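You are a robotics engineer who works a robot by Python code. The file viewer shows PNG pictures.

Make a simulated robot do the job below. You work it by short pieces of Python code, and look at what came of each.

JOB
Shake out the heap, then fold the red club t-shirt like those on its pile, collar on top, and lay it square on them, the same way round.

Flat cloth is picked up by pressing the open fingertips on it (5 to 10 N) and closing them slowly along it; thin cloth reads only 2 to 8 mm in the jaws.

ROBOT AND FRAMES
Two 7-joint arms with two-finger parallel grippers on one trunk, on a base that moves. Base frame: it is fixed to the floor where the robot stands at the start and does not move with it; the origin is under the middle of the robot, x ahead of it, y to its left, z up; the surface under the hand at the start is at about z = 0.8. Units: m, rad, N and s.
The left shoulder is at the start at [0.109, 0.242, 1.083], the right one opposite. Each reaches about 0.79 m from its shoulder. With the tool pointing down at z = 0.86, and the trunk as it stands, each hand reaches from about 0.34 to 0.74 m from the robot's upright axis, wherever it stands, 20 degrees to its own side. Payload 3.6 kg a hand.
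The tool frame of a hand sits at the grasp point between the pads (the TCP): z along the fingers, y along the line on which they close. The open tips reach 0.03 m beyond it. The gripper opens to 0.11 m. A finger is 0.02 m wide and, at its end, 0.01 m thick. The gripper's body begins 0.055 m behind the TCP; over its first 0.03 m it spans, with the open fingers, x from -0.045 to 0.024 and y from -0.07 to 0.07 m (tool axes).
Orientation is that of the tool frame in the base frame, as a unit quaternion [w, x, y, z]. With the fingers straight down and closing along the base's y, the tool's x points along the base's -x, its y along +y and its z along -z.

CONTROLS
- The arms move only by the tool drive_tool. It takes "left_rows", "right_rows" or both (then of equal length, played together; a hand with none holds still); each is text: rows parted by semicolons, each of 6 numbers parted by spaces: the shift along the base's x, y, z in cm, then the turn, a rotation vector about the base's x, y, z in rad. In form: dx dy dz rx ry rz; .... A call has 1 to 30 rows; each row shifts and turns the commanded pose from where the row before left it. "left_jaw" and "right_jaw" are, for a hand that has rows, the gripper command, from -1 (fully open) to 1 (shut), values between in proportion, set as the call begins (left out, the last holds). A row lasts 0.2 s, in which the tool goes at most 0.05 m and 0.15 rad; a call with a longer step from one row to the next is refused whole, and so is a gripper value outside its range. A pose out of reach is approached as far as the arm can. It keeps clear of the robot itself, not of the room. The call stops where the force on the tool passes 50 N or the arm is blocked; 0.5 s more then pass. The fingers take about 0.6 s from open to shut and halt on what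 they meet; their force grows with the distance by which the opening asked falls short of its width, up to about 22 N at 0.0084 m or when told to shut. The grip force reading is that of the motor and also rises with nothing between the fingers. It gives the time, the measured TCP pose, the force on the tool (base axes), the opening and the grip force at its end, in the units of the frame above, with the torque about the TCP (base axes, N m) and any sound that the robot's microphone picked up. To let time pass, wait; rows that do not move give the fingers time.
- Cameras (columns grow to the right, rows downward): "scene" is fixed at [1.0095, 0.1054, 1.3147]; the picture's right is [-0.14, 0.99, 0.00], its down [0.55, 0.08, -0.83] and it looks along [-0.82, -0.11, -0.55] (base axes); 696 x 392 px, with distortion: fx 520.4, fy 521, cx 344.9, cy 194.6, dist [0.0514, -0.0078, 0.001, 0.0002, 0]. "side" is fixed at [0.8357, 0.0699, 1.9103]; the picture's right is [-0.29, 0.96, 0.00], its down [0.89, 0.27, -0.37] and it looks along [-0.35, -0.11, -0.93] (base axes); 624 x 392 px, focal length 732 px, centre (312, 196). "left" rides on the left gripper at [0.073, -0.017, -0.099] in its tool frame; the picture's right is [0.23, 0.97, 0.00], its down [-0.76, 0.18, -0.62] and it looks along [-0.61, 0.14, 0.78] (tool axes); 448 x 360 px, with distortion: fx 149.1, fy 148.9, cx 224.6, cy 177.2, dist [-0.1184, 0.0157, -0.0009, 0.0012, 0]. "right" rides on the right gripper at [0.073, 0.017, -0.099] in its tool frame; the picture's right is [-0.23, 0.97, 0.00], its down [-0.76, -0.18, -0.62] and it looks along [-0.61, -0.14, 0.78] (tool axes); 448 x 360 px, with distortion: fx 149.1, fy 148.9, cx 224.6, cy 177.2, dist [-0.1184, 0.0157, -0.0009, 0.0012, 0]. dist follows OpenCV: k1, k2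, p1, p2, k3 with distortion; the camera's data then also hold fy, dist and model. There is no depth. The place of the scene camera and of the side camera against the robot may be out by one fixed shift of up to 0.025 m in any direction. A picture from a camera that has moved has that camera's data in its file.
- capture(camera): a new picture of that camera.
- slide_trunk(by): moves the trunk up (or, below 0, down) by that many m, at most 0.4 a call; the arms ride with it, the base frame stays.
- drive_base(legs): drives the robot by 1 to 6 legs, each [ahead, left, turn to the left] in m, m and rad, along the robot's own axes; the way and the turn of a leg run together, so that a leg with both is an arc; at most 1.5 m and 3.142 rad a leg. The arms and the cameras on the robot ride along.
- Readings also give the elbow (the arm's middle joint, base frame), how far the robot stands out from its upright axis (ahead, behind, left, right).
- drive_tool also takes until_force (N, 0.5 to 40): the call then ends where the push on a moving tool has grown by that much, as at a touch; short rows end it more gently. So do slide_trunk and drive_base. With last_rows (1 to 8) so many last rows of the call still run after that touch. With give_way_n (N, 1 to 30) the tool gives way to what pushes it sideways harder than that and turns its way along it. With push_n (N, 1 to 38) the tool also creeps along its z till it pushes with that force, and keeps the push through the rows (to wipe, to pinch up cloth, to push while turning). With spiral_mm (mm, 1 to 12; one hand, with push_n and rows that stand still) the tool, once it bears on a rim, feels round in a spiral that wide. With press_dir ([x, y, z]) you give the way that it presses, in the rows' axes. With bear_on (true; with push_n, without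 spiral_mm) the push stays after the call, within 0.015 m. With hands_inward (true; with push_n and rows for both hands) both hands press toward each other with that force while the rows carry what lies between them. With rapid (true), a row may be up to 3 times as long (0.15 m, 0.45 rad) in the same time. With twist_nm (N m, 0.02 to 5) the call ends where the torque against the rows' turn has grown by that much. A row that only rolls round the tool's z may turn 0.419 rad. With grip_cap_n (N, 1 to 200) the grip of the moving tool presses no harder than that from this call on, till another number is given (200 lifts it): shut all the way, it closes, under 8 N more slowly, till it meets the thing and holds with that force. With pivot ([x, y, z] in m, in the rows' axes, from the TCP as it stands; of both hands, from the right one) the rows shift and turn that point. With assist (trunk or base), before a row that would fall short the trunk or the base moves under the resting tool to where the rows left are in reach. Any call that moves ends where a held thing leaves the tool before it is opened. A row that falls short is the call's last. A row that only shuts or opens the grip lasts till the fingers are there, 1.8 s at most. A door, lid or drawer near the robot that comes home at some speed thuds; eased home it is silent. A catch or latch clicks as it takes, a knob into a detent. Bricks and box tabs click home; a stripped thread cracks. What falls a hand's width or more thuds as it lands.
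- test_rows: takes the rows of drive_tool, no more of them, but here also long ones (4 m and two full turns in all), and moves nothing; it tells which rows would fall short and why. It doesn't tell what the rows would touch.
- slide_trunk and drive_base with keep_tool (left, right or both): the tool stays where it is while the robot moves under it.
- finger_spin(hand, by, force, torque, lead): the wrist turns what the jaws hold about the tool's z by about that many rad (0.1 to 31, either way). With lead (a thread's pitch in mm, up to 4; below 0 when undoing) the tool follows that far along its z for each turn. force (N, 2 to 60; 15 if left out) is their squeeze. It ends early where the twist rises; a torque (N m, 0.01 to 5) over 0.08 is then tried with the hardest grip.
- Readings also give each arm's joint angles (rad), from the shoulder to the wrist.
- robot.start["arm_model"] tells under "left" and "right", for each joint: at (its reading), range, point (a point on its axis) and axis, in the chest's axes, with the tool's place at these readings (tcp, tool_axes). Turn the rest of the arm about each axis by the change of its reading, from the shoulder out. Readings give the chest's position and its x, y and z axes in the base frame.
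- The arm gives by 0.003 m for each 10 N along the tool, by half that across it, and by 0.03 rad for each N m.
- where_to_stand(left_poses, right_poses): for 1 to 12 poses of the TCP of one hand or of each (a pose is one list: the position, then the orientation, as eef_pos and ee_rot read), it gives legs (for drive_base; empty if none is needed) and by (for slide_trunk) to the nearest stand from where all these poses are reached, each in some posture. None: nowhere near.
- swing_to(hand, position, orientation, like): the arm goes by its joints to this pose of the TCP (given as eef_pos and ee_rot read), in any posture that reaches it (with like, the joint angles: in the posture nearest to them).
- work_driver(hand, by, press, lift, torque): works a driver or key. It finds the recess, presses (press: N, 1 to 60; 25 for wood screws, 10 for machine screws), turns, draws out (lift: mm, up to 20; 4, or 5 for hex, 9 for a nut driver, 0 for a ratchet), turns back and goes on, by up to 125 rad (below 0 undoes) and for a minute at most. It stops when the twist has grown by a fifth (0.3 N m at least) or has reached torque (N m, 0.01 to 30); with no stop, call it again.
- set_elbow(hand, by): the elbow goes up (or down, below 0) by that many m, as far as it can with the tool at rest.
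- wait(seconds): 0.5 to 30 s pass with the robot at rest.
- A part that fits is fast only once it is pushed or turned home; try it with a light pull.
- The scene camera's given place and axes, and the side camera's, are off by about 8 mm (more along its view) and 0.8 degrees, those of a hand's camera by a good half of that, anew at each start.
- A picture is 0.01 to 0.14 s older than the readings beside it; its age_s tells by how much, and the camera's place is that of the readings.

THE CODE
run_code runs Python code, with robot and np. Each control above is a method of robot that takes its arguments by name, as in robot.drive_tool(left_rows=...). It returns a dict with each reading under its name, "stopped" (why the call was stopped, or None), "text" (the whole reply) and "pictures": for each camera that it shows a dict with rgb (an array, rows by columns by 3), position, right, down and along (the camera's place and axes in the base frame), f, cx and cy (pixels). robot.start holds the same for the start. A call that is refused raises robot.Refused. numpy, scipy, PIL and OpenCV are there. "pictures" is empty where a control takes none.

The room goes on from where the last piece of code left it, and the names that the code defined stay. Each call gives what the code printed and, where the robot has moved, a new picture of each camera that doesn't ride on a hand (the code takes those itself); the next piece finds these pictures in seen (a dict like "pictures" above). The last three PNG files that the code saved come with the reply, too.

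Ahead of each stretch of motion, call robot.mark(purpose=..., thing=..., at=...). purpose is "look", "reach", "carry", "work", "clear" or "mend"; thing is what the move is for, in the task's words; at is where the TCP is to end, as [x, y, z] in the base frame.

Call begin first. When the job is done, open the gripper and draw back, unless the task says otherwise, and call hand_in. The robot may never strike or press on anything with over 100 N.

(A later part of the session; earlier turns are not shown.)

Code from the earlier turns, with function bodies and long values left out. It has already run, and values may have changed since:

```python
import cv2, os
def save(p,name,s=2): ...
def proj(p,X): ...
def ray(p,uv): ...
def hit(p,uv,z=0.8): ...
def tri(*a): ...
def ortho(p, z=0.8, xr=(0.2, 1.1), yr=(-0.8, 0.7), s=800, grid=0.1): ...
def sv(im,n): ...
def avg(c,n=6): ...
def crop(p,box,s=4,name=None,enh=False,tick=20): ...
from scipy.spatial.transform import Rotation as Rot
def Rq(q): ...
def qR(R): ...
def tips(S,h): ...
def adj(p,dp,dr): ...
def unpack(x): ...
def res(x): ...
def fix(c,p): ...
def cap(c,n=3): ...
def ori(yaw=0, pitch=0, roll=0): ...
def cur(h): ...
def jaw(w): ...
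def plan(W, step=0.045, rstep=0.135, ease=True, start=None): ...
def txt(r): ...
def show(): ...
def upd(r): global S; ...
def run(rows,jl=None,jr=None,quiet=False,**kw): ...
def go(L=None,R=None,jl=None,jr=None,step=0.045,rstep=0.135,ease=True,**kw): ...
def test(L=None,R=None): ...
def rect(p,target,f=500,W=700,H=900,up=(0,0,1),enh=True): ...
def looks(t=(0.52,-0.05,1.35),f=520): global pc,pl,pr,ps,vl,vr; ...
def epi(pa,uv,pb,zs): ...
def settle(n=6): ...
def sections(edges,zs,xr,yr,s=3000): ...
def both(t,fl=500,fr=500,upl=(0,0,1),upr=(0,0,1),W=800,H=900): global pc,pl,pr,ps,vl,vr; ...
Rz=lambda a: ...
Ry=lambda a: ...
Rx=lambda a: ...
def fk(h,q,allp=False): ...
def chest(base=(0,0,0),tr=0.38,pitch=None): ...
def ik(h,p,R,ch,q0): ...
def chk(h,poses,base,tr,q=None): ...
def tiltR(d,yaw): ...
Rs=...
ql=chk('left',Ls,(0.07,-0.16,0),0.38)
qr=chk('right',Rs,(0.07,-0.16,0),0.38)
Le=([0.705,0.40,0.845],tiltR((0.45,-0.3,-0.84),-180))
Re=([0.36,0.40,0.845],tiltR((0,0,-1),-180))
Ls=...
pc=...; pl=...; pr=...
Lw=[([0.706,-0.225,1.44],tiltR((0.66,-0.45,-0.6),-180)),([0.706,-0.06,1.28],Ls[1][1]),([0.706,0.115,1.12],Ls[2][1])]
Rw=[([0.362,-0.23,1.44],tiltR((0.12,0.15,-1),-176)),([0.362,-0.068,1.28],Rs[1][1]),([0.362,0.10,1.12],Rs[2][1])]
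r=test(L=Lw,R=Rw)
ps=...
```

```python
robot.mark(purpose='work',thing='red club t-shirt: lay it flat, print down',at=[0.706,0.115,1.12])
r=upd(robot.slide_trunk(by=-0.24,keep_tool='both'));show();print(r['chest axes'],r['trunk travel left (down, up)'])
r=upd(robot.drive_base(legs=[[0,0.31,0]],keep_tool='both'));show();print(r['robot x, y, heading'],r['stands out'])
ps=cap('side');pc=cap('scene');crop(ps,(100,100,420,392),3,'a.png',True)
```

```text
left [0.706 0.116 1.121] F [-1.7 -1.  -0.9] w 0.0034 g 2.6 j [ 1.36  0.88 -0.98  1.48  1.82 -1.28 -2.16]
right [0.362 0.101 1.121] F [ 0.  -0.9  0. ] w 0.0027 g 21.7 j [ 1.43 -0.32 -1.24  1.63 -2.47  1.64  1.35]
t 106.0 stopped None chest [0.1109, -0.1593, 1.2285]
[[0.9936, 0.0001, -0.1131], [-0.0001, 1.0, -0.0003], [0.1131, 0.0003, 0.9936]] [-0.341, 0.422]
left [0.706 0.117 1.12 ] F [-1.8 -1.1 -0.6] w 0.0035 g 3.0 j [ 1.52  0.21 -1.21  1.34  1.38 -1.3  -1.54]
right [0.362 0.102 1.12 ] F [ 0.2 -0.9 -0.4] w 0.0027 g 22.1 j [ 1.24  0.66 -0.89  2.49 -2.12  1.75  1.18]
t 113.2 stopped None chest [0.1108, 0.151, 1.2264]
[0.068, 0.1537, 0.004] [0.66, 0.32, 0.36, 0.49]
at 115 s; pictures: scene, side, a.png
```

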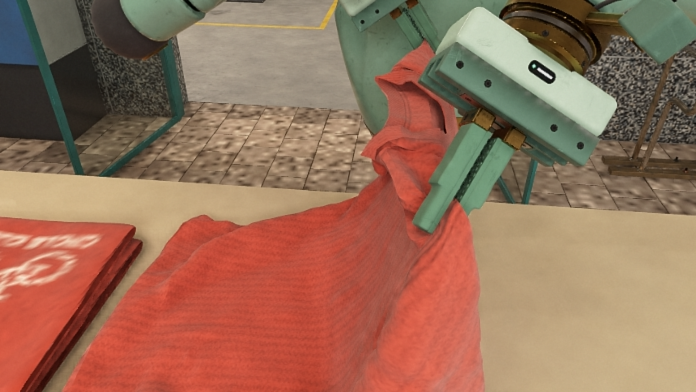

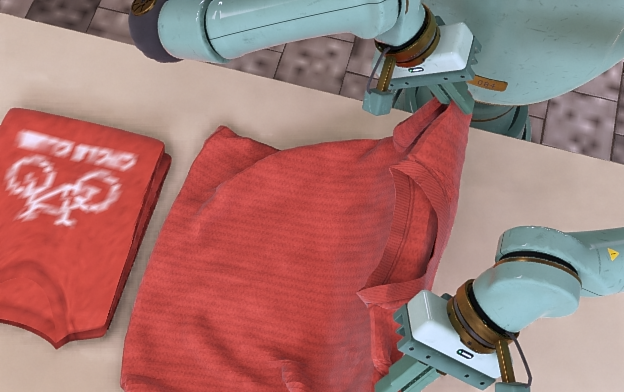

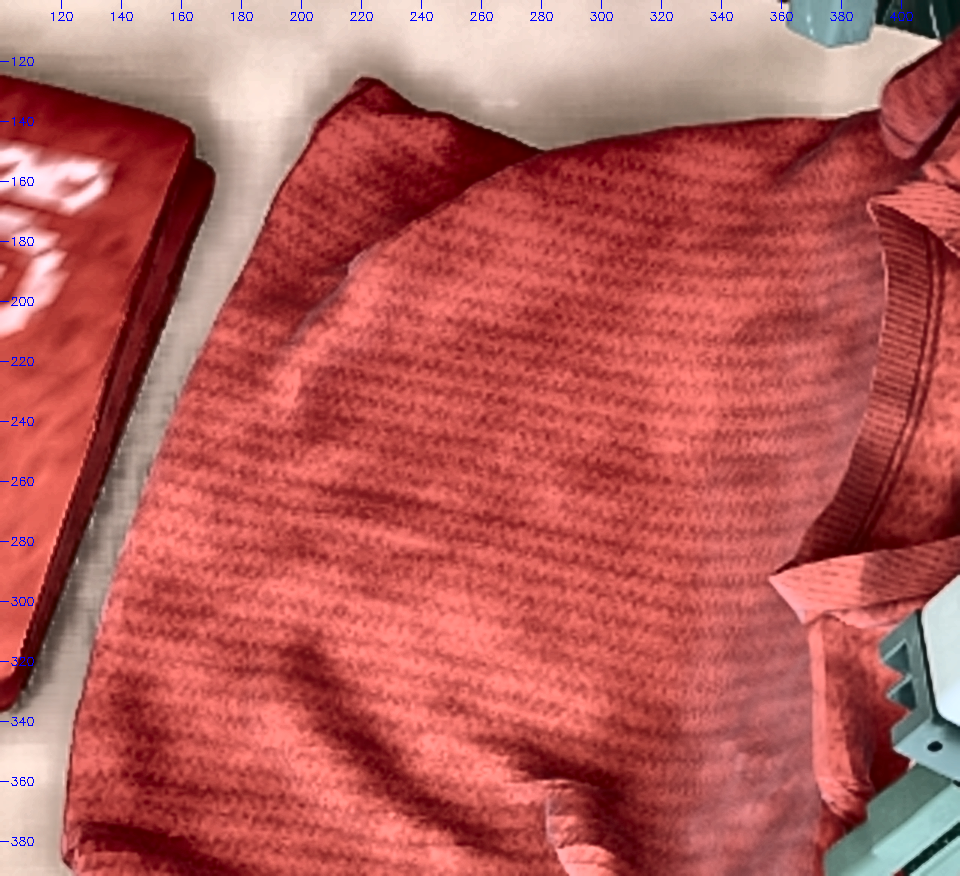

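```python
robot.mark(purpose='work',thing='red club t-shirt: draw it straight and lay it flat',at=[0.706,0.45,0.85])
r=upd(robot.drive_base(legs=[[0,0.10,0]]));show();print(r['robot x, y, heading'],r['stands out'])
Lw=[([0.706,0.34,0.99],tiltR((0.52,-0.45,-0.72),-172)),([0.706,0.42,0.89],tiltR((0.48,-0.42,-0.77),-172)),([0.706,0.465,0.845],tiltR((0.45,-0.40,-0.80),-172))]
Rw=[([0.362,0.325,0.99],tiltR((0,0.3,-0.95),-180)),([0.362,0.405,0.89],tiltR((0,0.12,-1),-180)),([0.362,0.45,0.848],tiltR((0,0.05,-1),-180))]
r=test(L=Lw,R=Rw)
ps=cap('side');sv(ortho(ps,0.81,(0.1,1.0),(-0.7,0.6),900),'a.png')
```

```text
left [0.706 0.222 1.12 ] F [-2.  -0.7 -0.8] w 0.0035 g 3.1 j [ 1.52  0.21 -1.21  1.34  1.38 -1.3  -1.54]
right [0.362 0.206 1.12 ] F [ 0.4 -0.8 -0.3] w 0.0027 g 21.9 j [ 1.24  0.66 -0.89  2.49 -2.12  1.75  1.18]
t 116.3 stopped None chest [0.1107, 0.2554, 1.2265]
[0.0695, 0.2525, 0.002] [0.66, 0.32, 0.36, 0.49]
every row is in reach
at 118 s; pictures: scene, side, a.png
```

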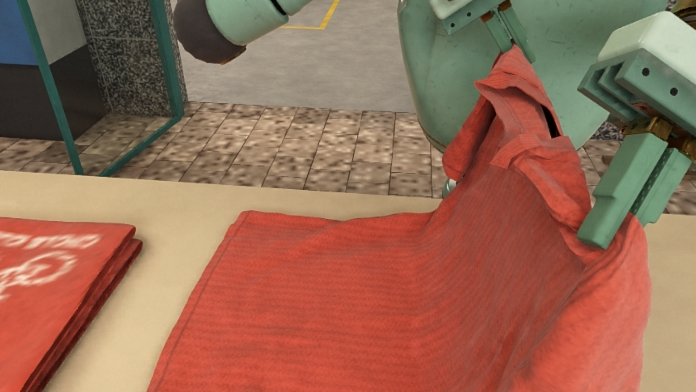

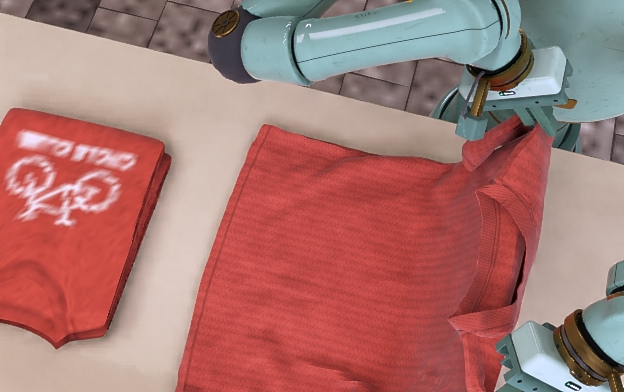

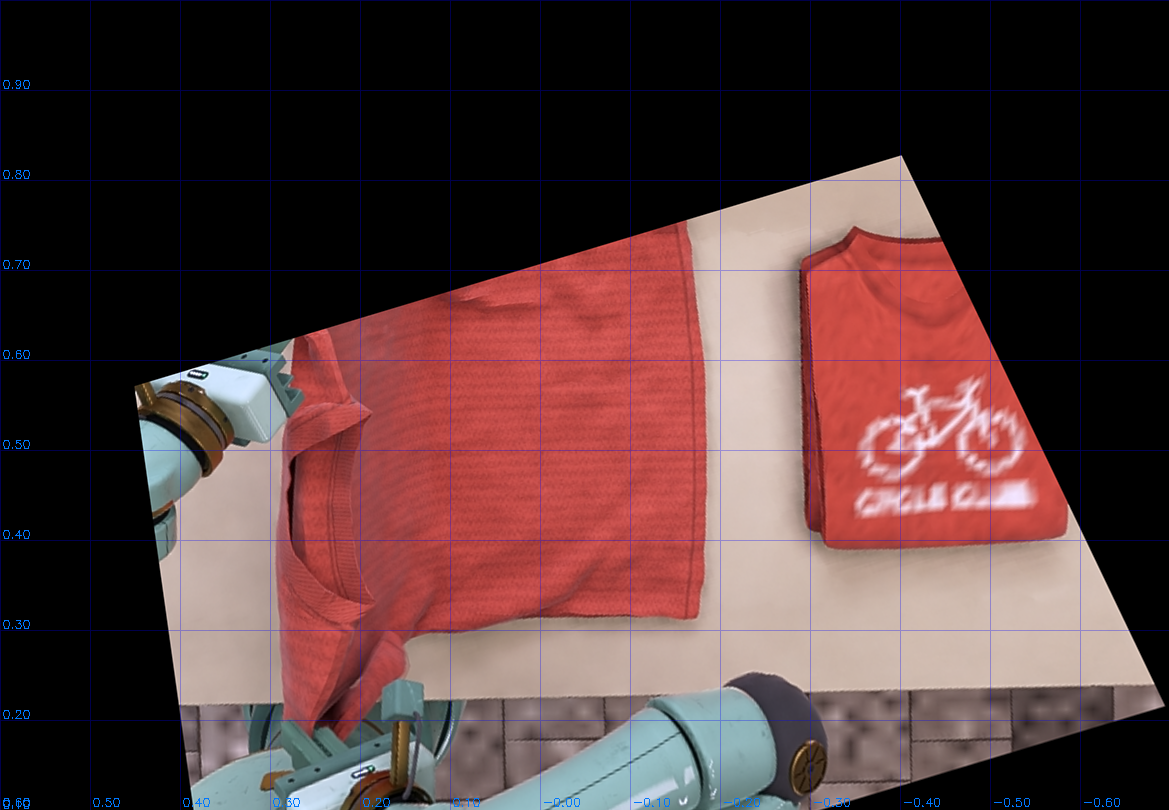

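```python
Lw=[([0.706,0.335,1.0],tiltR((0.52,-0.45,-0.72),-172)),([0.703,0.425,0.90],tiltR((0.48,-0.44,-0.76),-172)),([0.700,0.478,0.848],tiltR((0.45,-0.45,-0.77),-172))]
Rw=[([0.362,0.32,1.0],tiltR((0,0.3,-0.95),-180)),([0.364,0.41,0.90],tiltR((0,0.1,-1),-180)),([0.366,0.463,0.848],tiltR((0,0.02,-1),-180))]
r=test(L=Lw,R=Rw)
if 'every row' in r['text']:
    go(L=Lw,R=Rw,step=0.04)
def maps(z=0.81,xr=(0.1,1.0),yr=(-0.35,0.65),s=800):
    global pl,pr,ps,pc
    ps=cap('side');pc=cap('scene');pl=cap('left',4);pr=cap('right',4)
    sv(np.hstack([ortho(ps,z,xr,yr,s),ortho(pc,z,xr,yr,s)]),'a.png')
    sv(np.hstack([ortho(pl,z,xr,yr,s),ortho(pr,z,xr,yr,s)]),'b.png')
def raw(n='c.png'): sv(np.hstack([cv2.resize(x['rgb'],None,fx=2,fy=2,interpolation=cv2.INTER_CUBIC) for x in (pl,pr)]),n)
maps();raw()
```

```text
right hand would fall short: row 10 (row 10: joint 2 at its end (1 is at the shoulder); short by 0.005 m and 0.0 rad; no clear posture reaches the last pose from here; it does with the base 0.071 m ahead and 0.071 to the left; it does with the tool turned by [0.262, 0.0, 0.0] rad about the base axes; with assist the robot looks for a place from which the rows are in reach)
at 121 s; pictures: scene, side, a.png, b.png, c.png
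```

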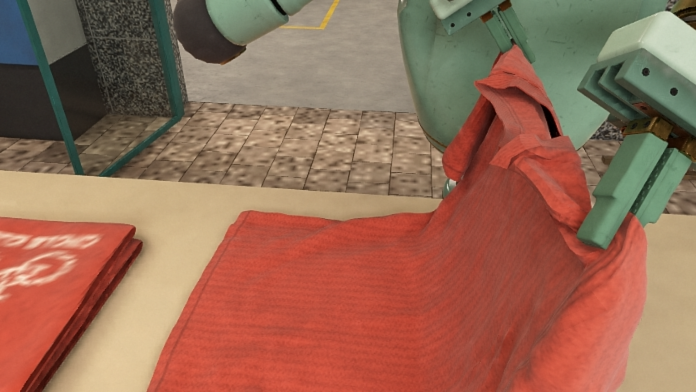

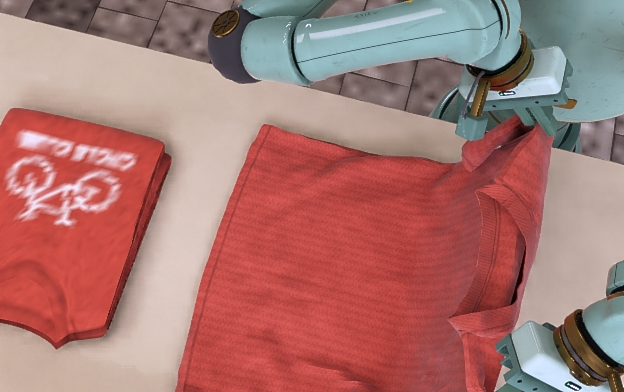

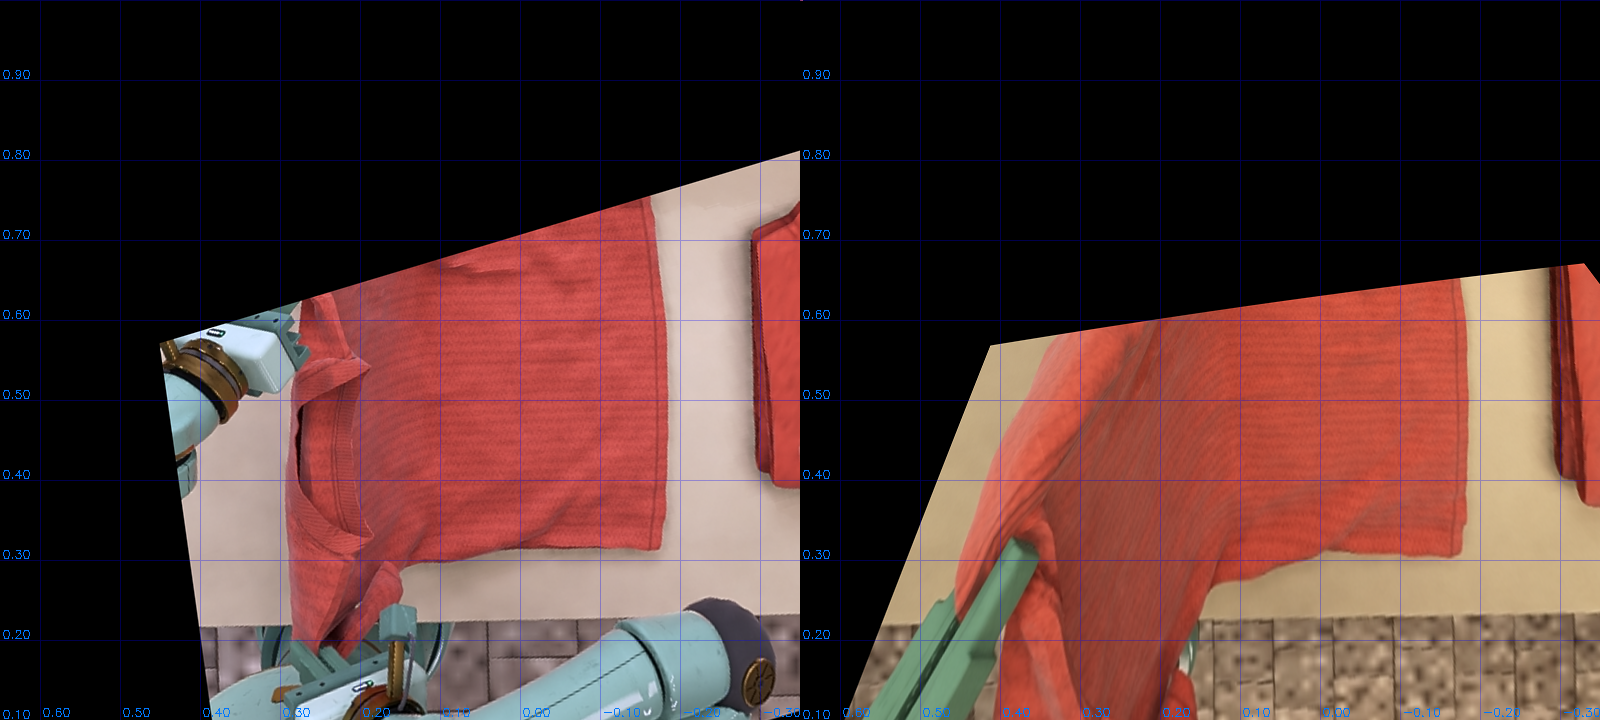

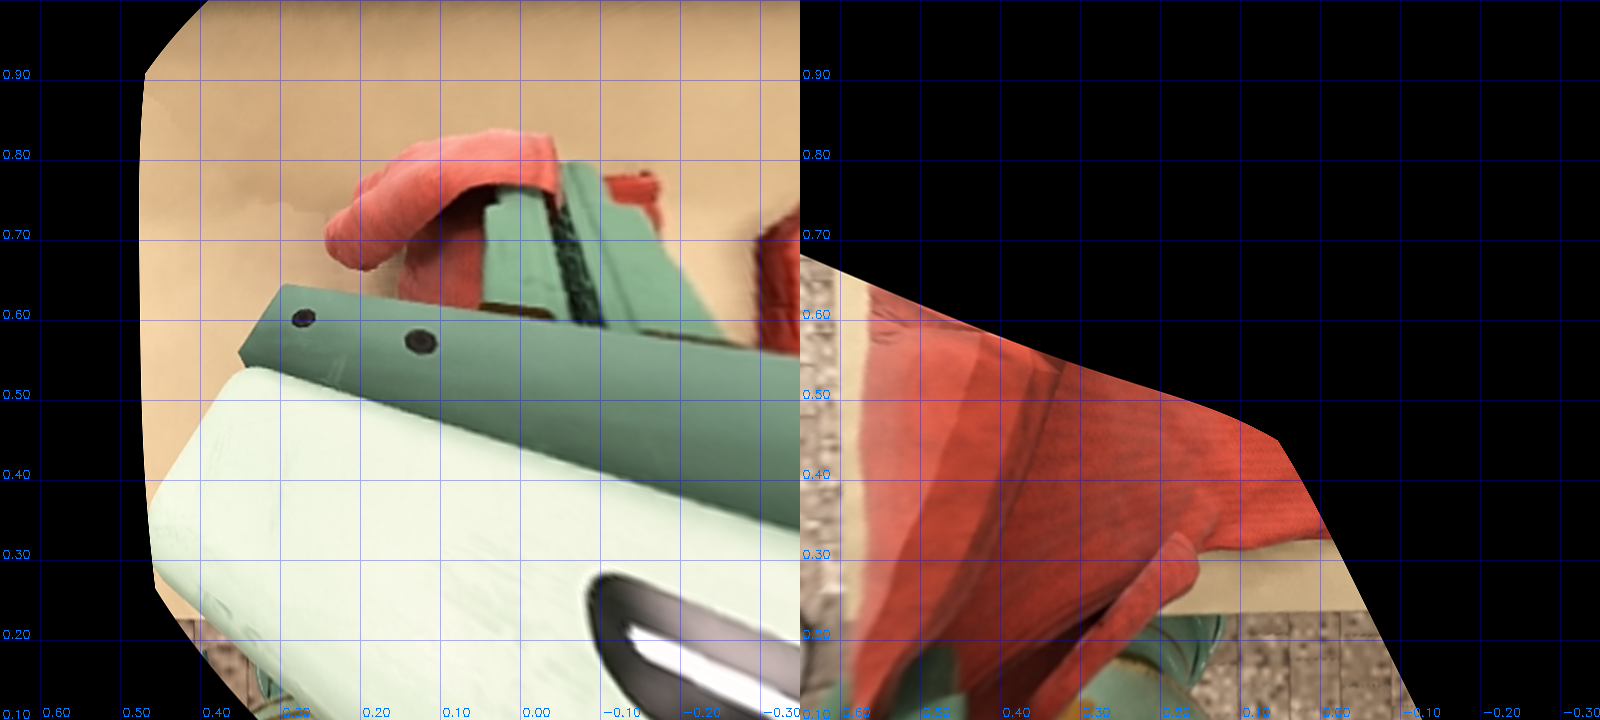

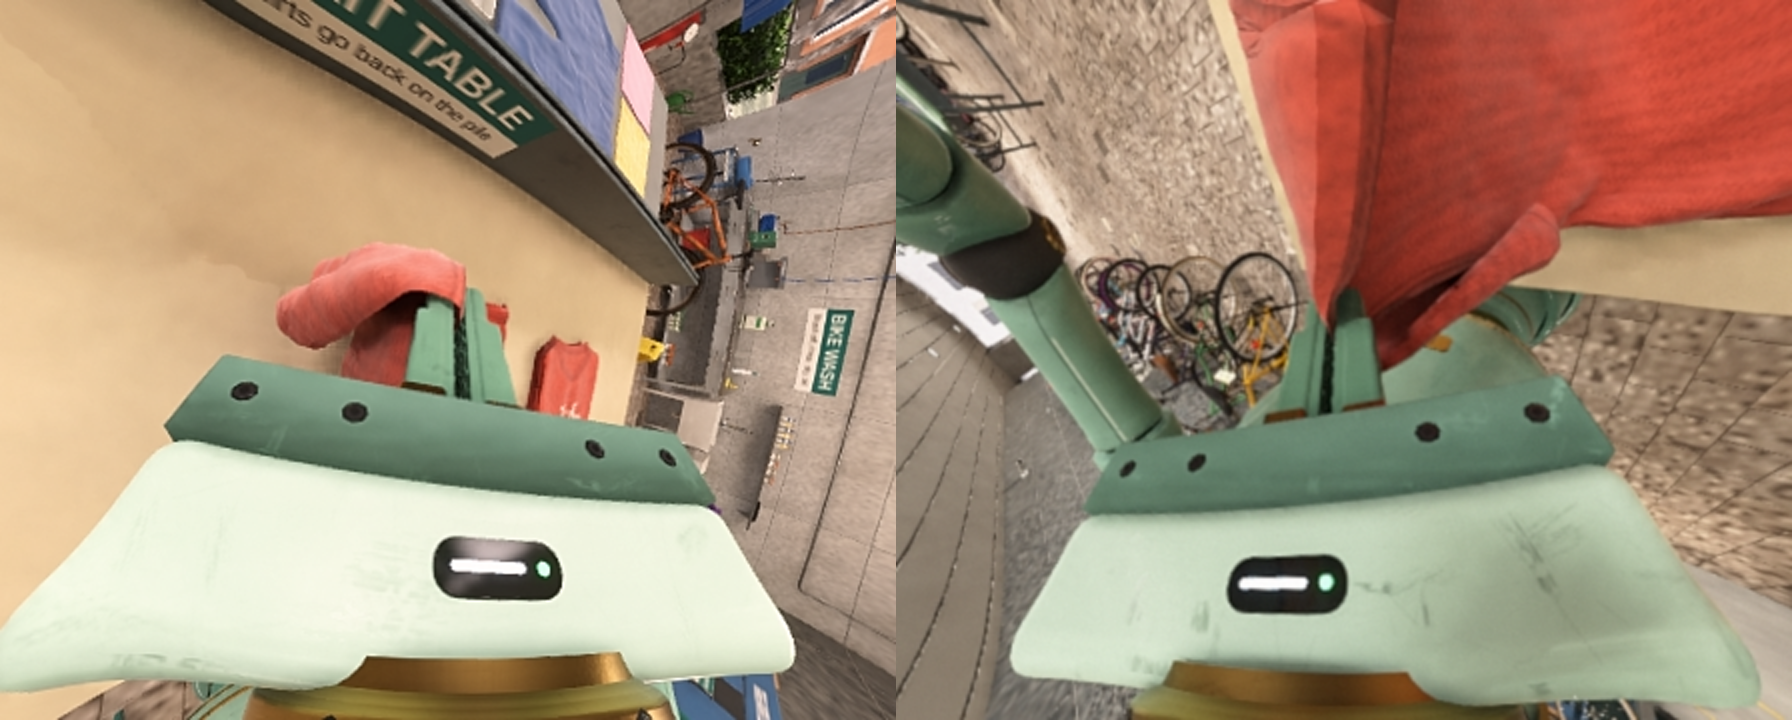

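```python
B=(0.0695,0.2525,0.1)
def chest(base=(0,0,0),tr=0.38,pitch=None):
    if pitch is None: pitch=np.interp(tr,[0,0.14,0.38],[14.5,6.5,0.6])
    Rb=Rz(base[2]).as_matrix();Rc=Rot.from_euler('y',pitch,degrees=True).as_matrix()
    return np.array([base[0],base[1],0])+Rb@np.array([0.36*np.sin(np.radians(pitch)),0,1.0876+tr]),Rb@Rc
for yaw in (-190,-210,-230):
    for d in ((0.6,0,-0.8),(0.6,0.3,-0.74),(0.8,0,-0.6)):
        print(yaw,d);chk('left',[([0.71,0.27,1.07],tiltR(d,yaw)),([0.71,0.38,0.95],tiltR(d,yaw))],B,0.14)
```

```text
-190 (0.6, 0, -0.8)
left [0.71 0.27 1.07] err 0.000 0.00 [ 1.59  0.15 -1.43  1.27  1.36 -1.64 -1.69] el [0.44 0.51 1.2 ]
left [0.71 0.38 0.95] err 0.000 0.00 [ 1.38  0.43 -1.51  1.4   1.11 -1.34 -1.81] el [0.41 0.6  1.14]
-190 (0.6, 0.3, -0.74)
left [0.71 0.27 1.07] err 0.000 0.00 [ 1.63 -0.03 -1.53  1.08  1.39 -1.92 -1.6 ] el [0.44 0.46 1.21]
left [0.71 0.38 0.95] err 0.000 0.00 [ 1.45  0.27 -1.65  1.29  1.14 -1.65 -1.63] el [0.43 0.55 1.15]
-190 (0.8, 0, -0.6)
left [0.71 0.27 1.07] err 0.000 0.00 [ 1.53  0.21 -1.49  1.46  0.99 -1.58 -1.51] el [0.44 0.53 1.18]
left [0.71 0.38 0.95] err 0.000 0.00 [ 1.35  0.49 -1.61  1.54  0.68 -1.25 -1.53] el [0.4  0.61 1.13]
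-210 (0.6, 0, -0.8)
left [0.71 0.27 1.07] err 0.000 0.00 [ 1.6   0.15 -1.46  1.27  1.37 -1.62 -2.03] el [0.44 0.51 1.2 ]
left [0.71 0.38 0.95] err 0.000 0.00 [ 1.4   0.44 -1.53  1.4   1.12 -1.32 -2.15] el [0.41 0.6  1.14]
-210 (0.6, 0.3, -0.74)
left [0.71 0.27 1.07] err 0.000 0.00 [ 1.64 -0.03 -1.55  1.08  1.4  -1.9  -1.95] el [0.44 0.46 1.21]
left [0.71 0.38 0.95] err 0.000 0.00 [ 1.46  0.27 -1.67  1.29  1.15 -1.64 -1.97] el [0.43 0.55 1.16]
-210 (0.8, 0, -0.6)
left [0.71 0.27 1.07] err 0.000 0.00 [ 1.58  0.22 -1.56  1.46  1.02 -1.54 -1.82] el [0.44 0.53 1.19]
left [0.71 0.38 0.95] err 0.000 0.00 [ 1.4   0.48 -1.69  1.54  0.7  -1.23 -1.83] el [0.41 0.61 1.14]
-230 (0.6, 0, -0.8)
left [0.71 0.27 1.07] err 0.000 0.00 [ 1.62  0.15 -1.48  1.27  1.38 -1.61 -2.38] el [0.44 0.51 1.21]
left [0.71 0.38 0.95] err 0.000 0.00 [ 1.42  0.44 -1.56  1.4   1.13 -1.31 -2.49] el [0.41 0.6  1.15]
-230 (0.6, 0.3, -0.74)
left [0.71 0.27 1.07] err 0.000 0.00 [ 1.65 -0.03 -1.57  1.08  1.41 -1.89 -2.29] el [0.44 0.46 1.22]
left [0.71 0.38 0.95] err 0.000 0.00 [ 1.48  0.27 -1.69  1.29  1.16 -1.63 -2.31] el [0.43 0.55 1.16]
-230 (0.8, 0, -0.6)
left [0.71 0.27 1.07] err 0.000 0.00 [ 1.63  0.22 -1.63  1.46  1.05 -1.51 -2.14] el [0.44 0.53 1.21]
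left [0.71 0.38 0.95] err 0.000 0.00 [ 1.45  0.48 -1.76  1.54  0.71 -1.21 -2.14] el [0.41 0.61 1.15]
at 121 s; pictures: none, as the robot has not moved
```

```python
Lw=[([0.708,0.255,1.08],tiltR((0.72,0.15,-0.68),-215))]
Rw=[([0.362,0.255,1.08],tiltR((0,0.1,-1),-205))]
r=test(L=Lw,R=Rw)
if 'every row' in r['text']:
    robot.mark(purpose='work',thing='red club t-shirt: lay it flat with the sleeves outward',at=[0.708,0.255,1.08])
    go(L=Lw,R=Rw,step=0.04)
    settle(5);maps();raw()
```

```text
every row is in reach
left [0.708 0.253 1.08 ] F [-2.4 -1.2 -0.6] w 0.0035 g 3.2 j [ 1.65  0.05 -1.57  1.26  1.26 -1.75 -1.94]
right [0.362 0.254 1.08 ] F [ 1.   0.  -0.1] w 0.0027 g 21.7 j [ 1.56  0.24 -1.3   2.21 -2.33  2.17  1.63]
t 123.4 stopped None chest [0.1106, 0.2547, 1.2265]
moving px 0
at 126 s; pictures: scene, side, a.png, b.png, c.png
```

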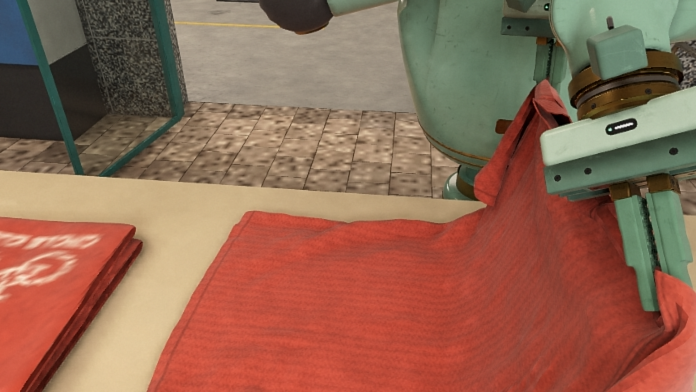

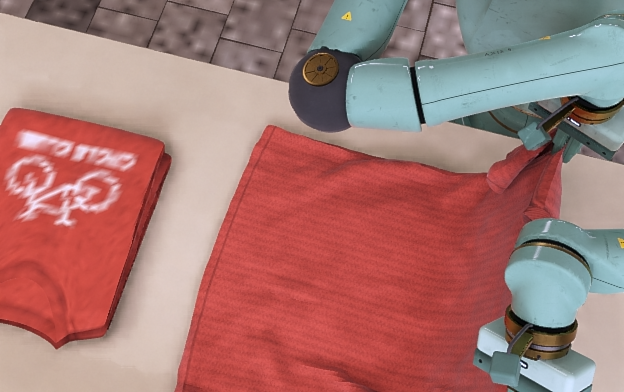

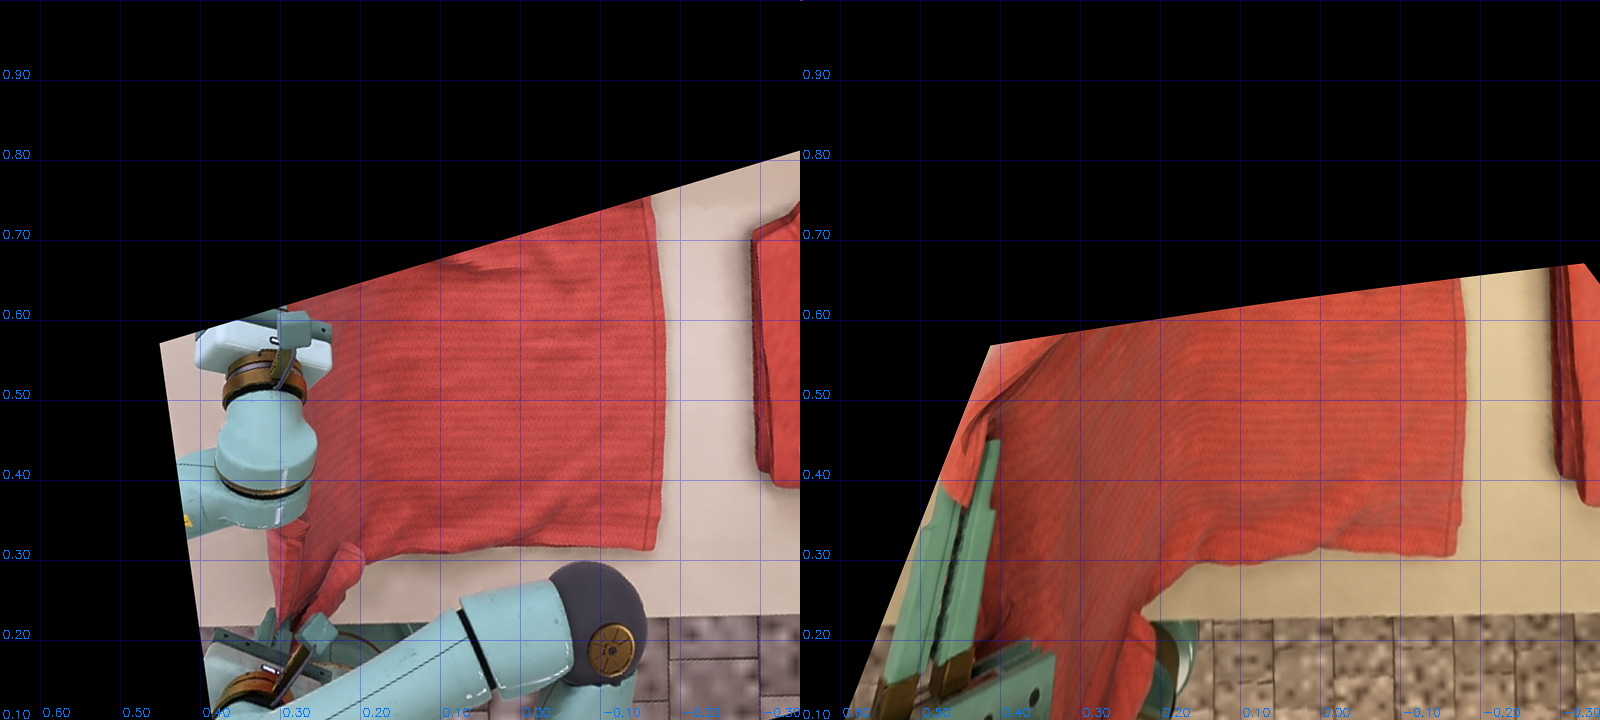

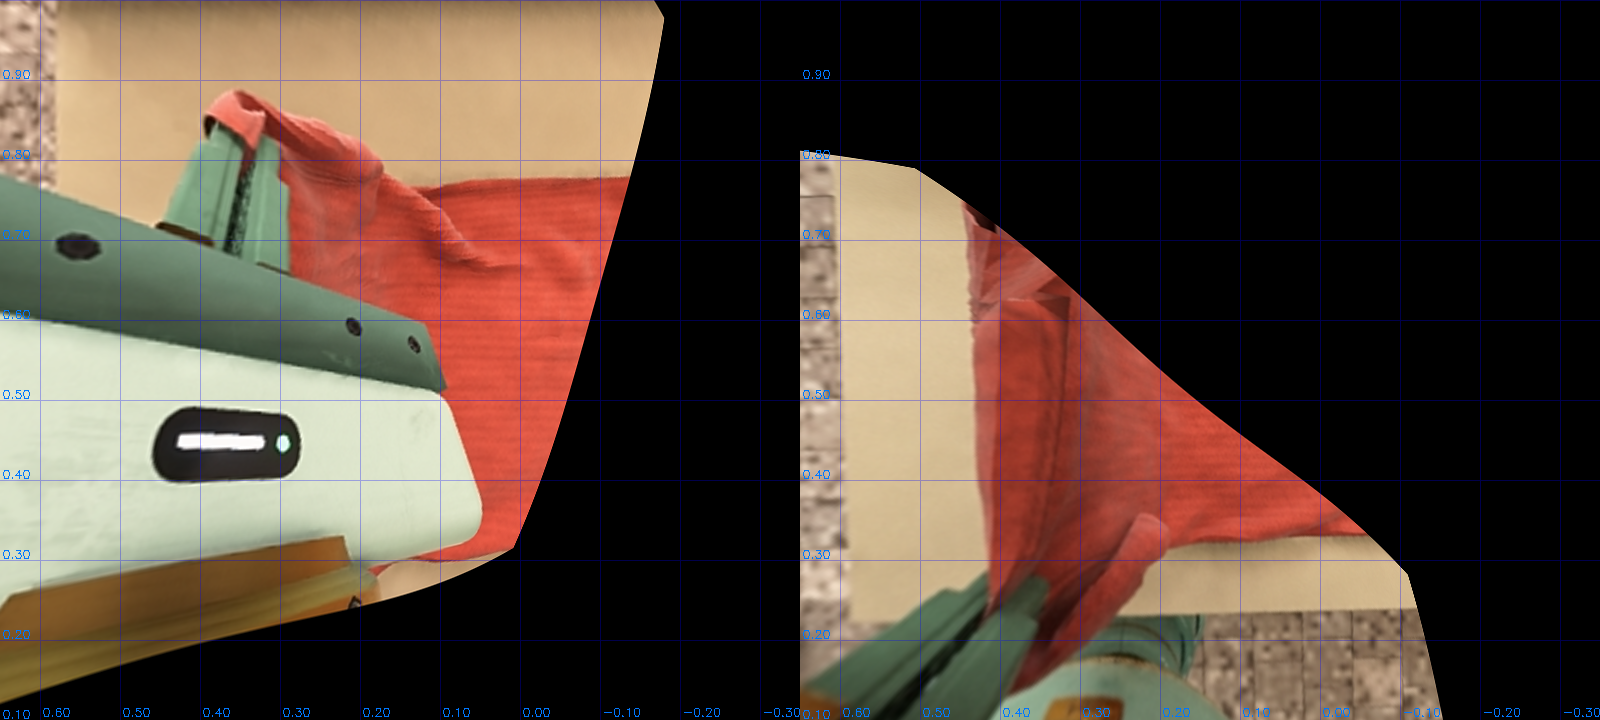

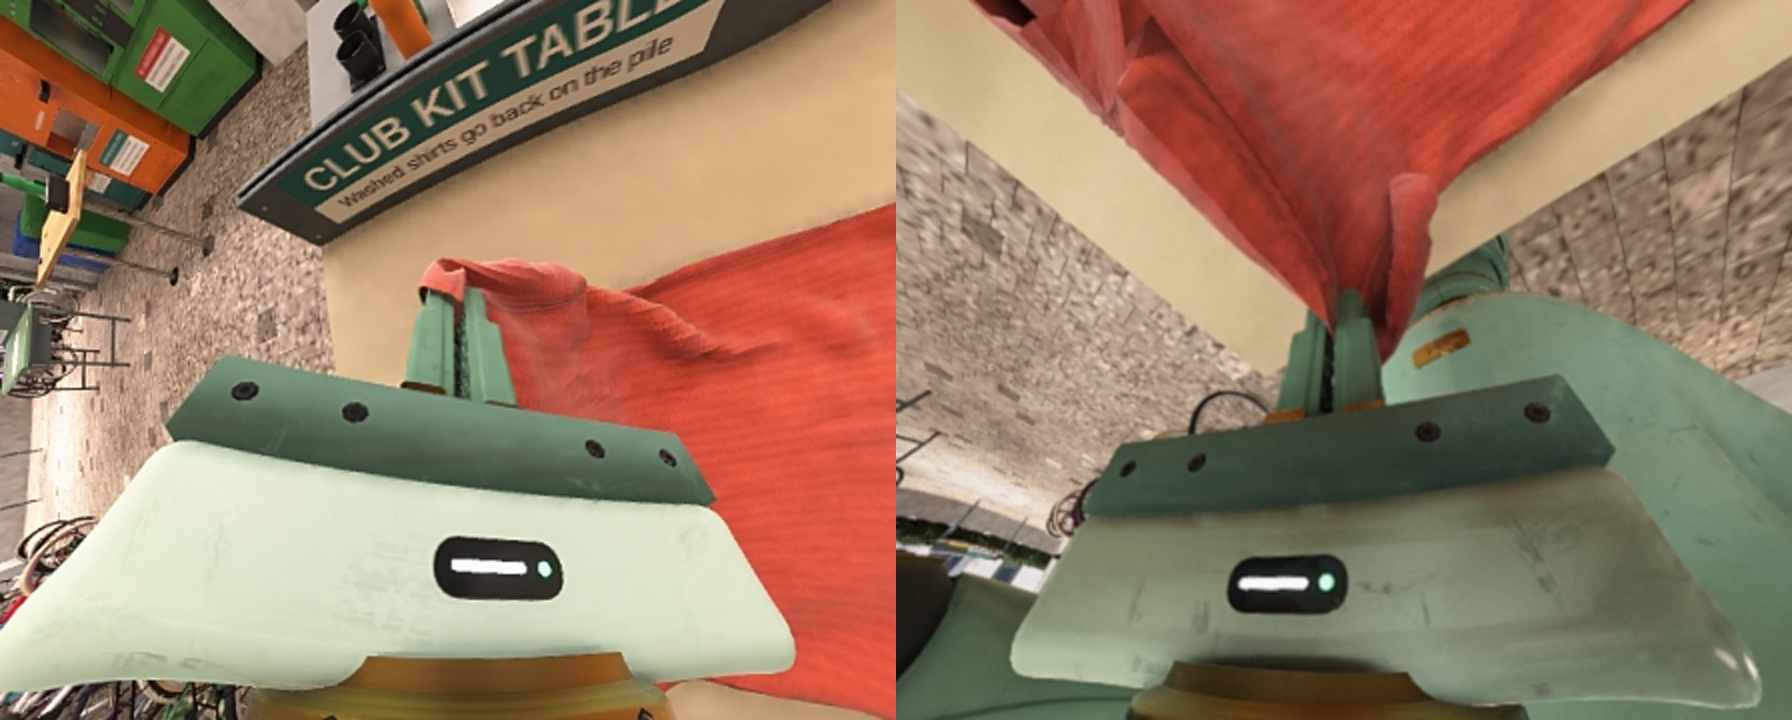

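```python
Lw=[([0.785,0.295,1.065],tiltR((0.6,0.15,-0.78),-205))]
Rw=[([0.44,0.29,1.05],tiltR((0,0.1,-1),-190))]
r=test(L=Lw,R=Rw)
if 'every row' in r['text']:
    robot.mark(purpose='work',thing='red club t-shirt: lay it flat with the sleeves outward',at=[0.785,0.295,1.065])
    go(L=Lw,R=Rw,step=0.04)
    settle(5);maps();raw()
```

```text
every row is in reach
left [0.785 0.296 1.064] F [-2.2 -1.1 -0.7] w 0.0035 g 2.7 j [ 1.63 -0.09 -1.47  0.65  1.3  -1.46 -2.33]
right [0.439 0.29  1.05 ] F [ 0.   0.1 -0.1] w 0.0027 g 22.4 j [ 1.58  0.18 -1.42  1.87 -2.3   2.    1.2 ]
t 127.1 stopped None chest [0.1107, 0.2547, 1.2265]
moving px 1131
moving px 2462
moving px 1310
moving px 546
at 130 s; pictures: scene, side, a.png, b.png, c.png
```

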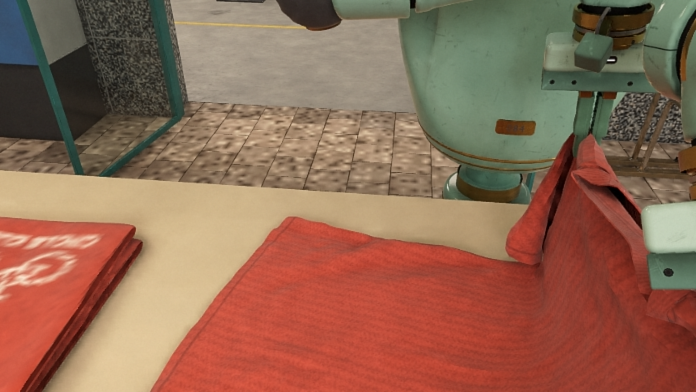

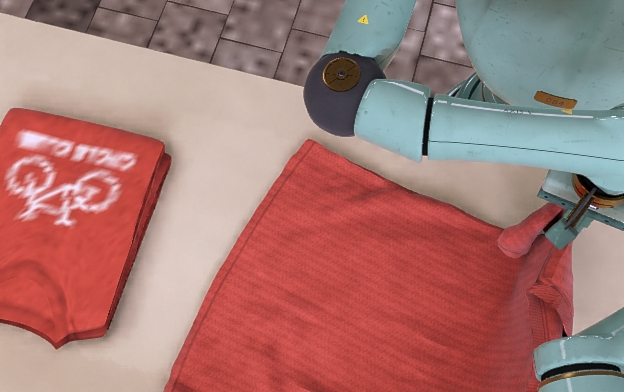

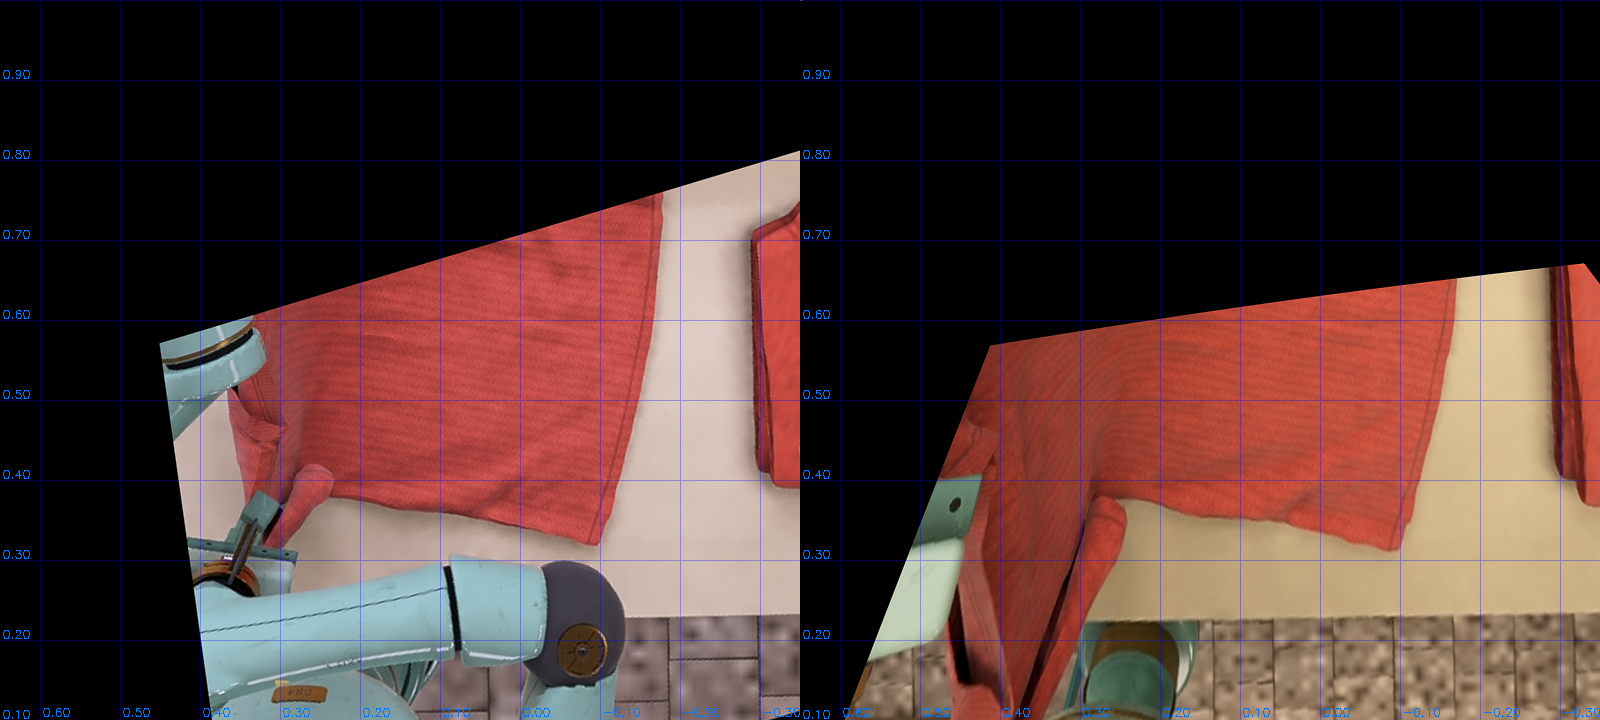

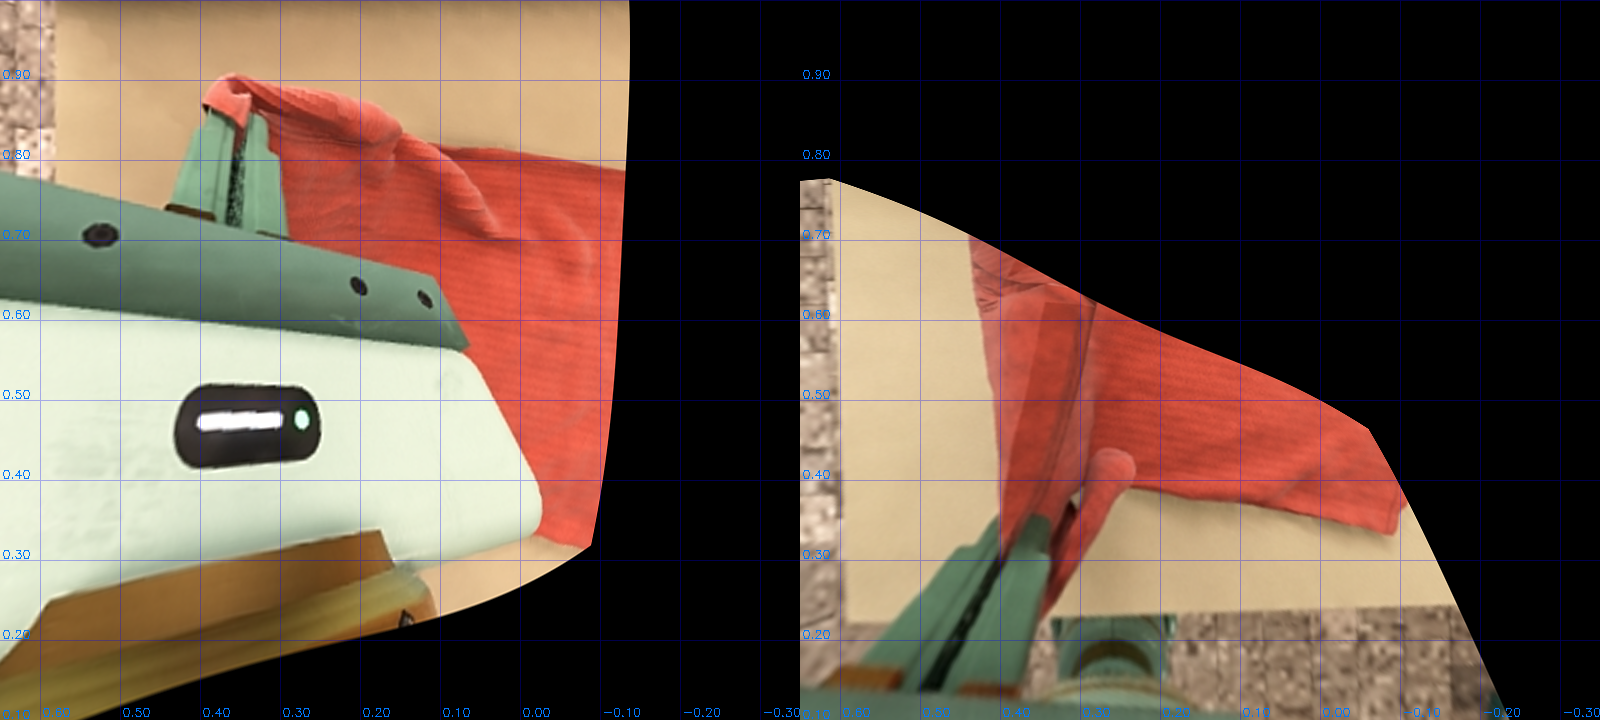

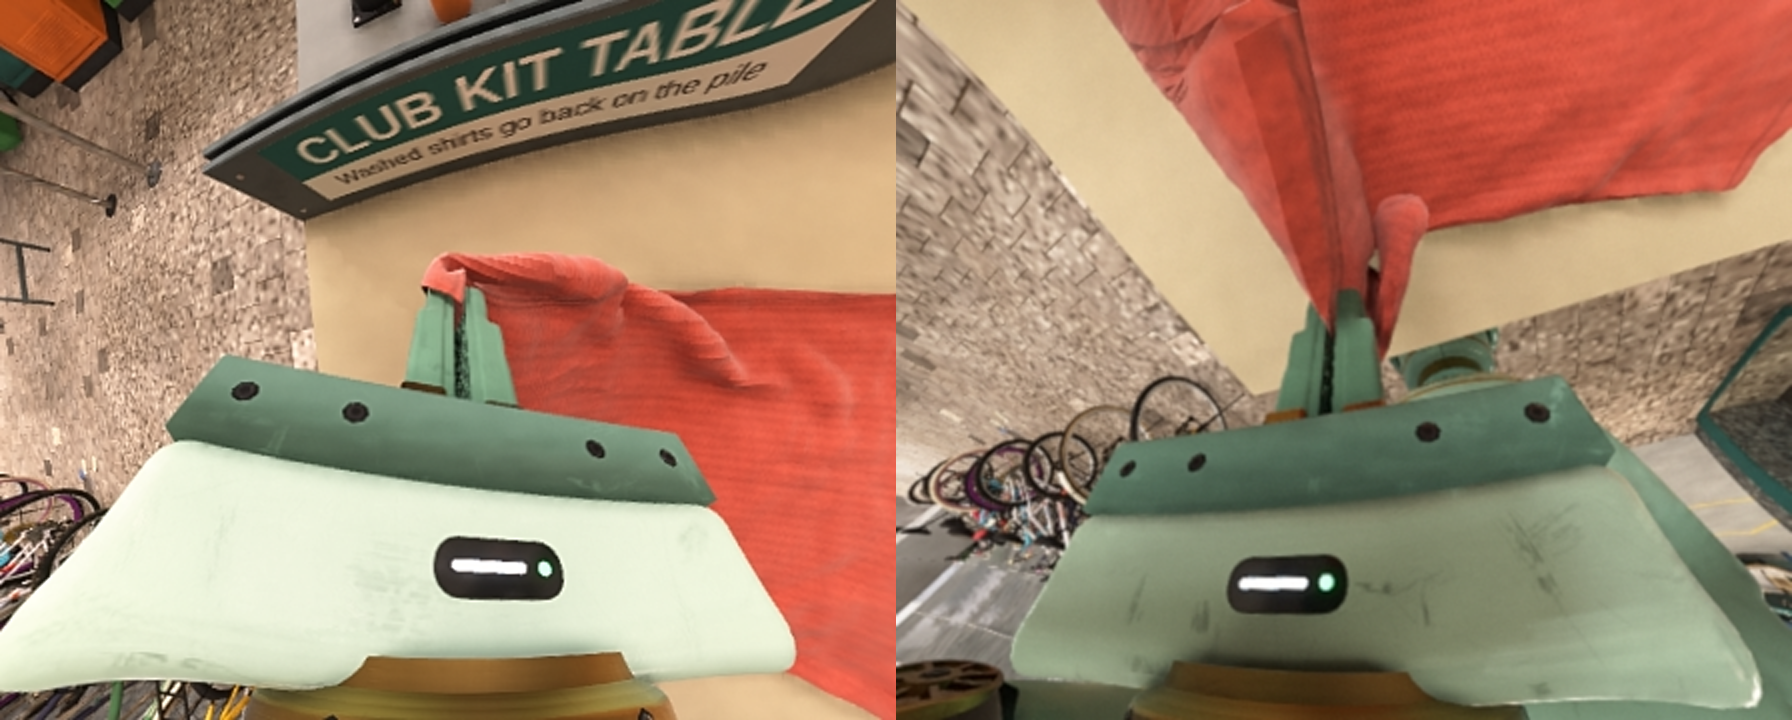

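```python
Lw=[([0.785,0.335,1.0],tiltR((0.6,0.1,-0.79),-200)),([0.755,0.355,0.975],tiltR((0.55,0.05,-0.83),-198)),([0.70,0.37,0.965],tiltR((0.5,0.0,-0.86),-195))]
Rw=[([0.44,0.33,0.995],tiltR((0,0.1,-1),-188)),([0.41,0.35,0.975],tiltR((0,0.1,-1),-186)),([0.357,0.365,0.965],tiltR((0,0.1,-1),-185))]
r=test(L=Lw,R=Rw)
if 'every row' in r['text']:
    robot.mark(purpose='work',thing='red club t-shirt: lay it flat with the sleeves outward',at=[0.70,0.37,0.965])
    go(L=Lw,R=Rw,step=0.04)
    settle(5);maps();raw()
```

```text
every row is in reach
left [0.7   0.37  0.965] F [-1.5 -0.7 -0.3] w 0.0034 g 2.7 j [ 1.44  0.4  -1.5   1.39  1.31 -1.46 -1.9 ]
right [0.357 0.366 0.965] F [ 0.3 -0.2  0. ] w 0.0027 g 21.9 j [ 1.4  -0.08 -1.58  1.84 -2.49  1.91  1.38]
t 131.8 stopped None chest [0.1108, 0.2549, 1.2262]
moving px 31
at 132 s; pictures: scene, side, a.png, b.png, c.png
```

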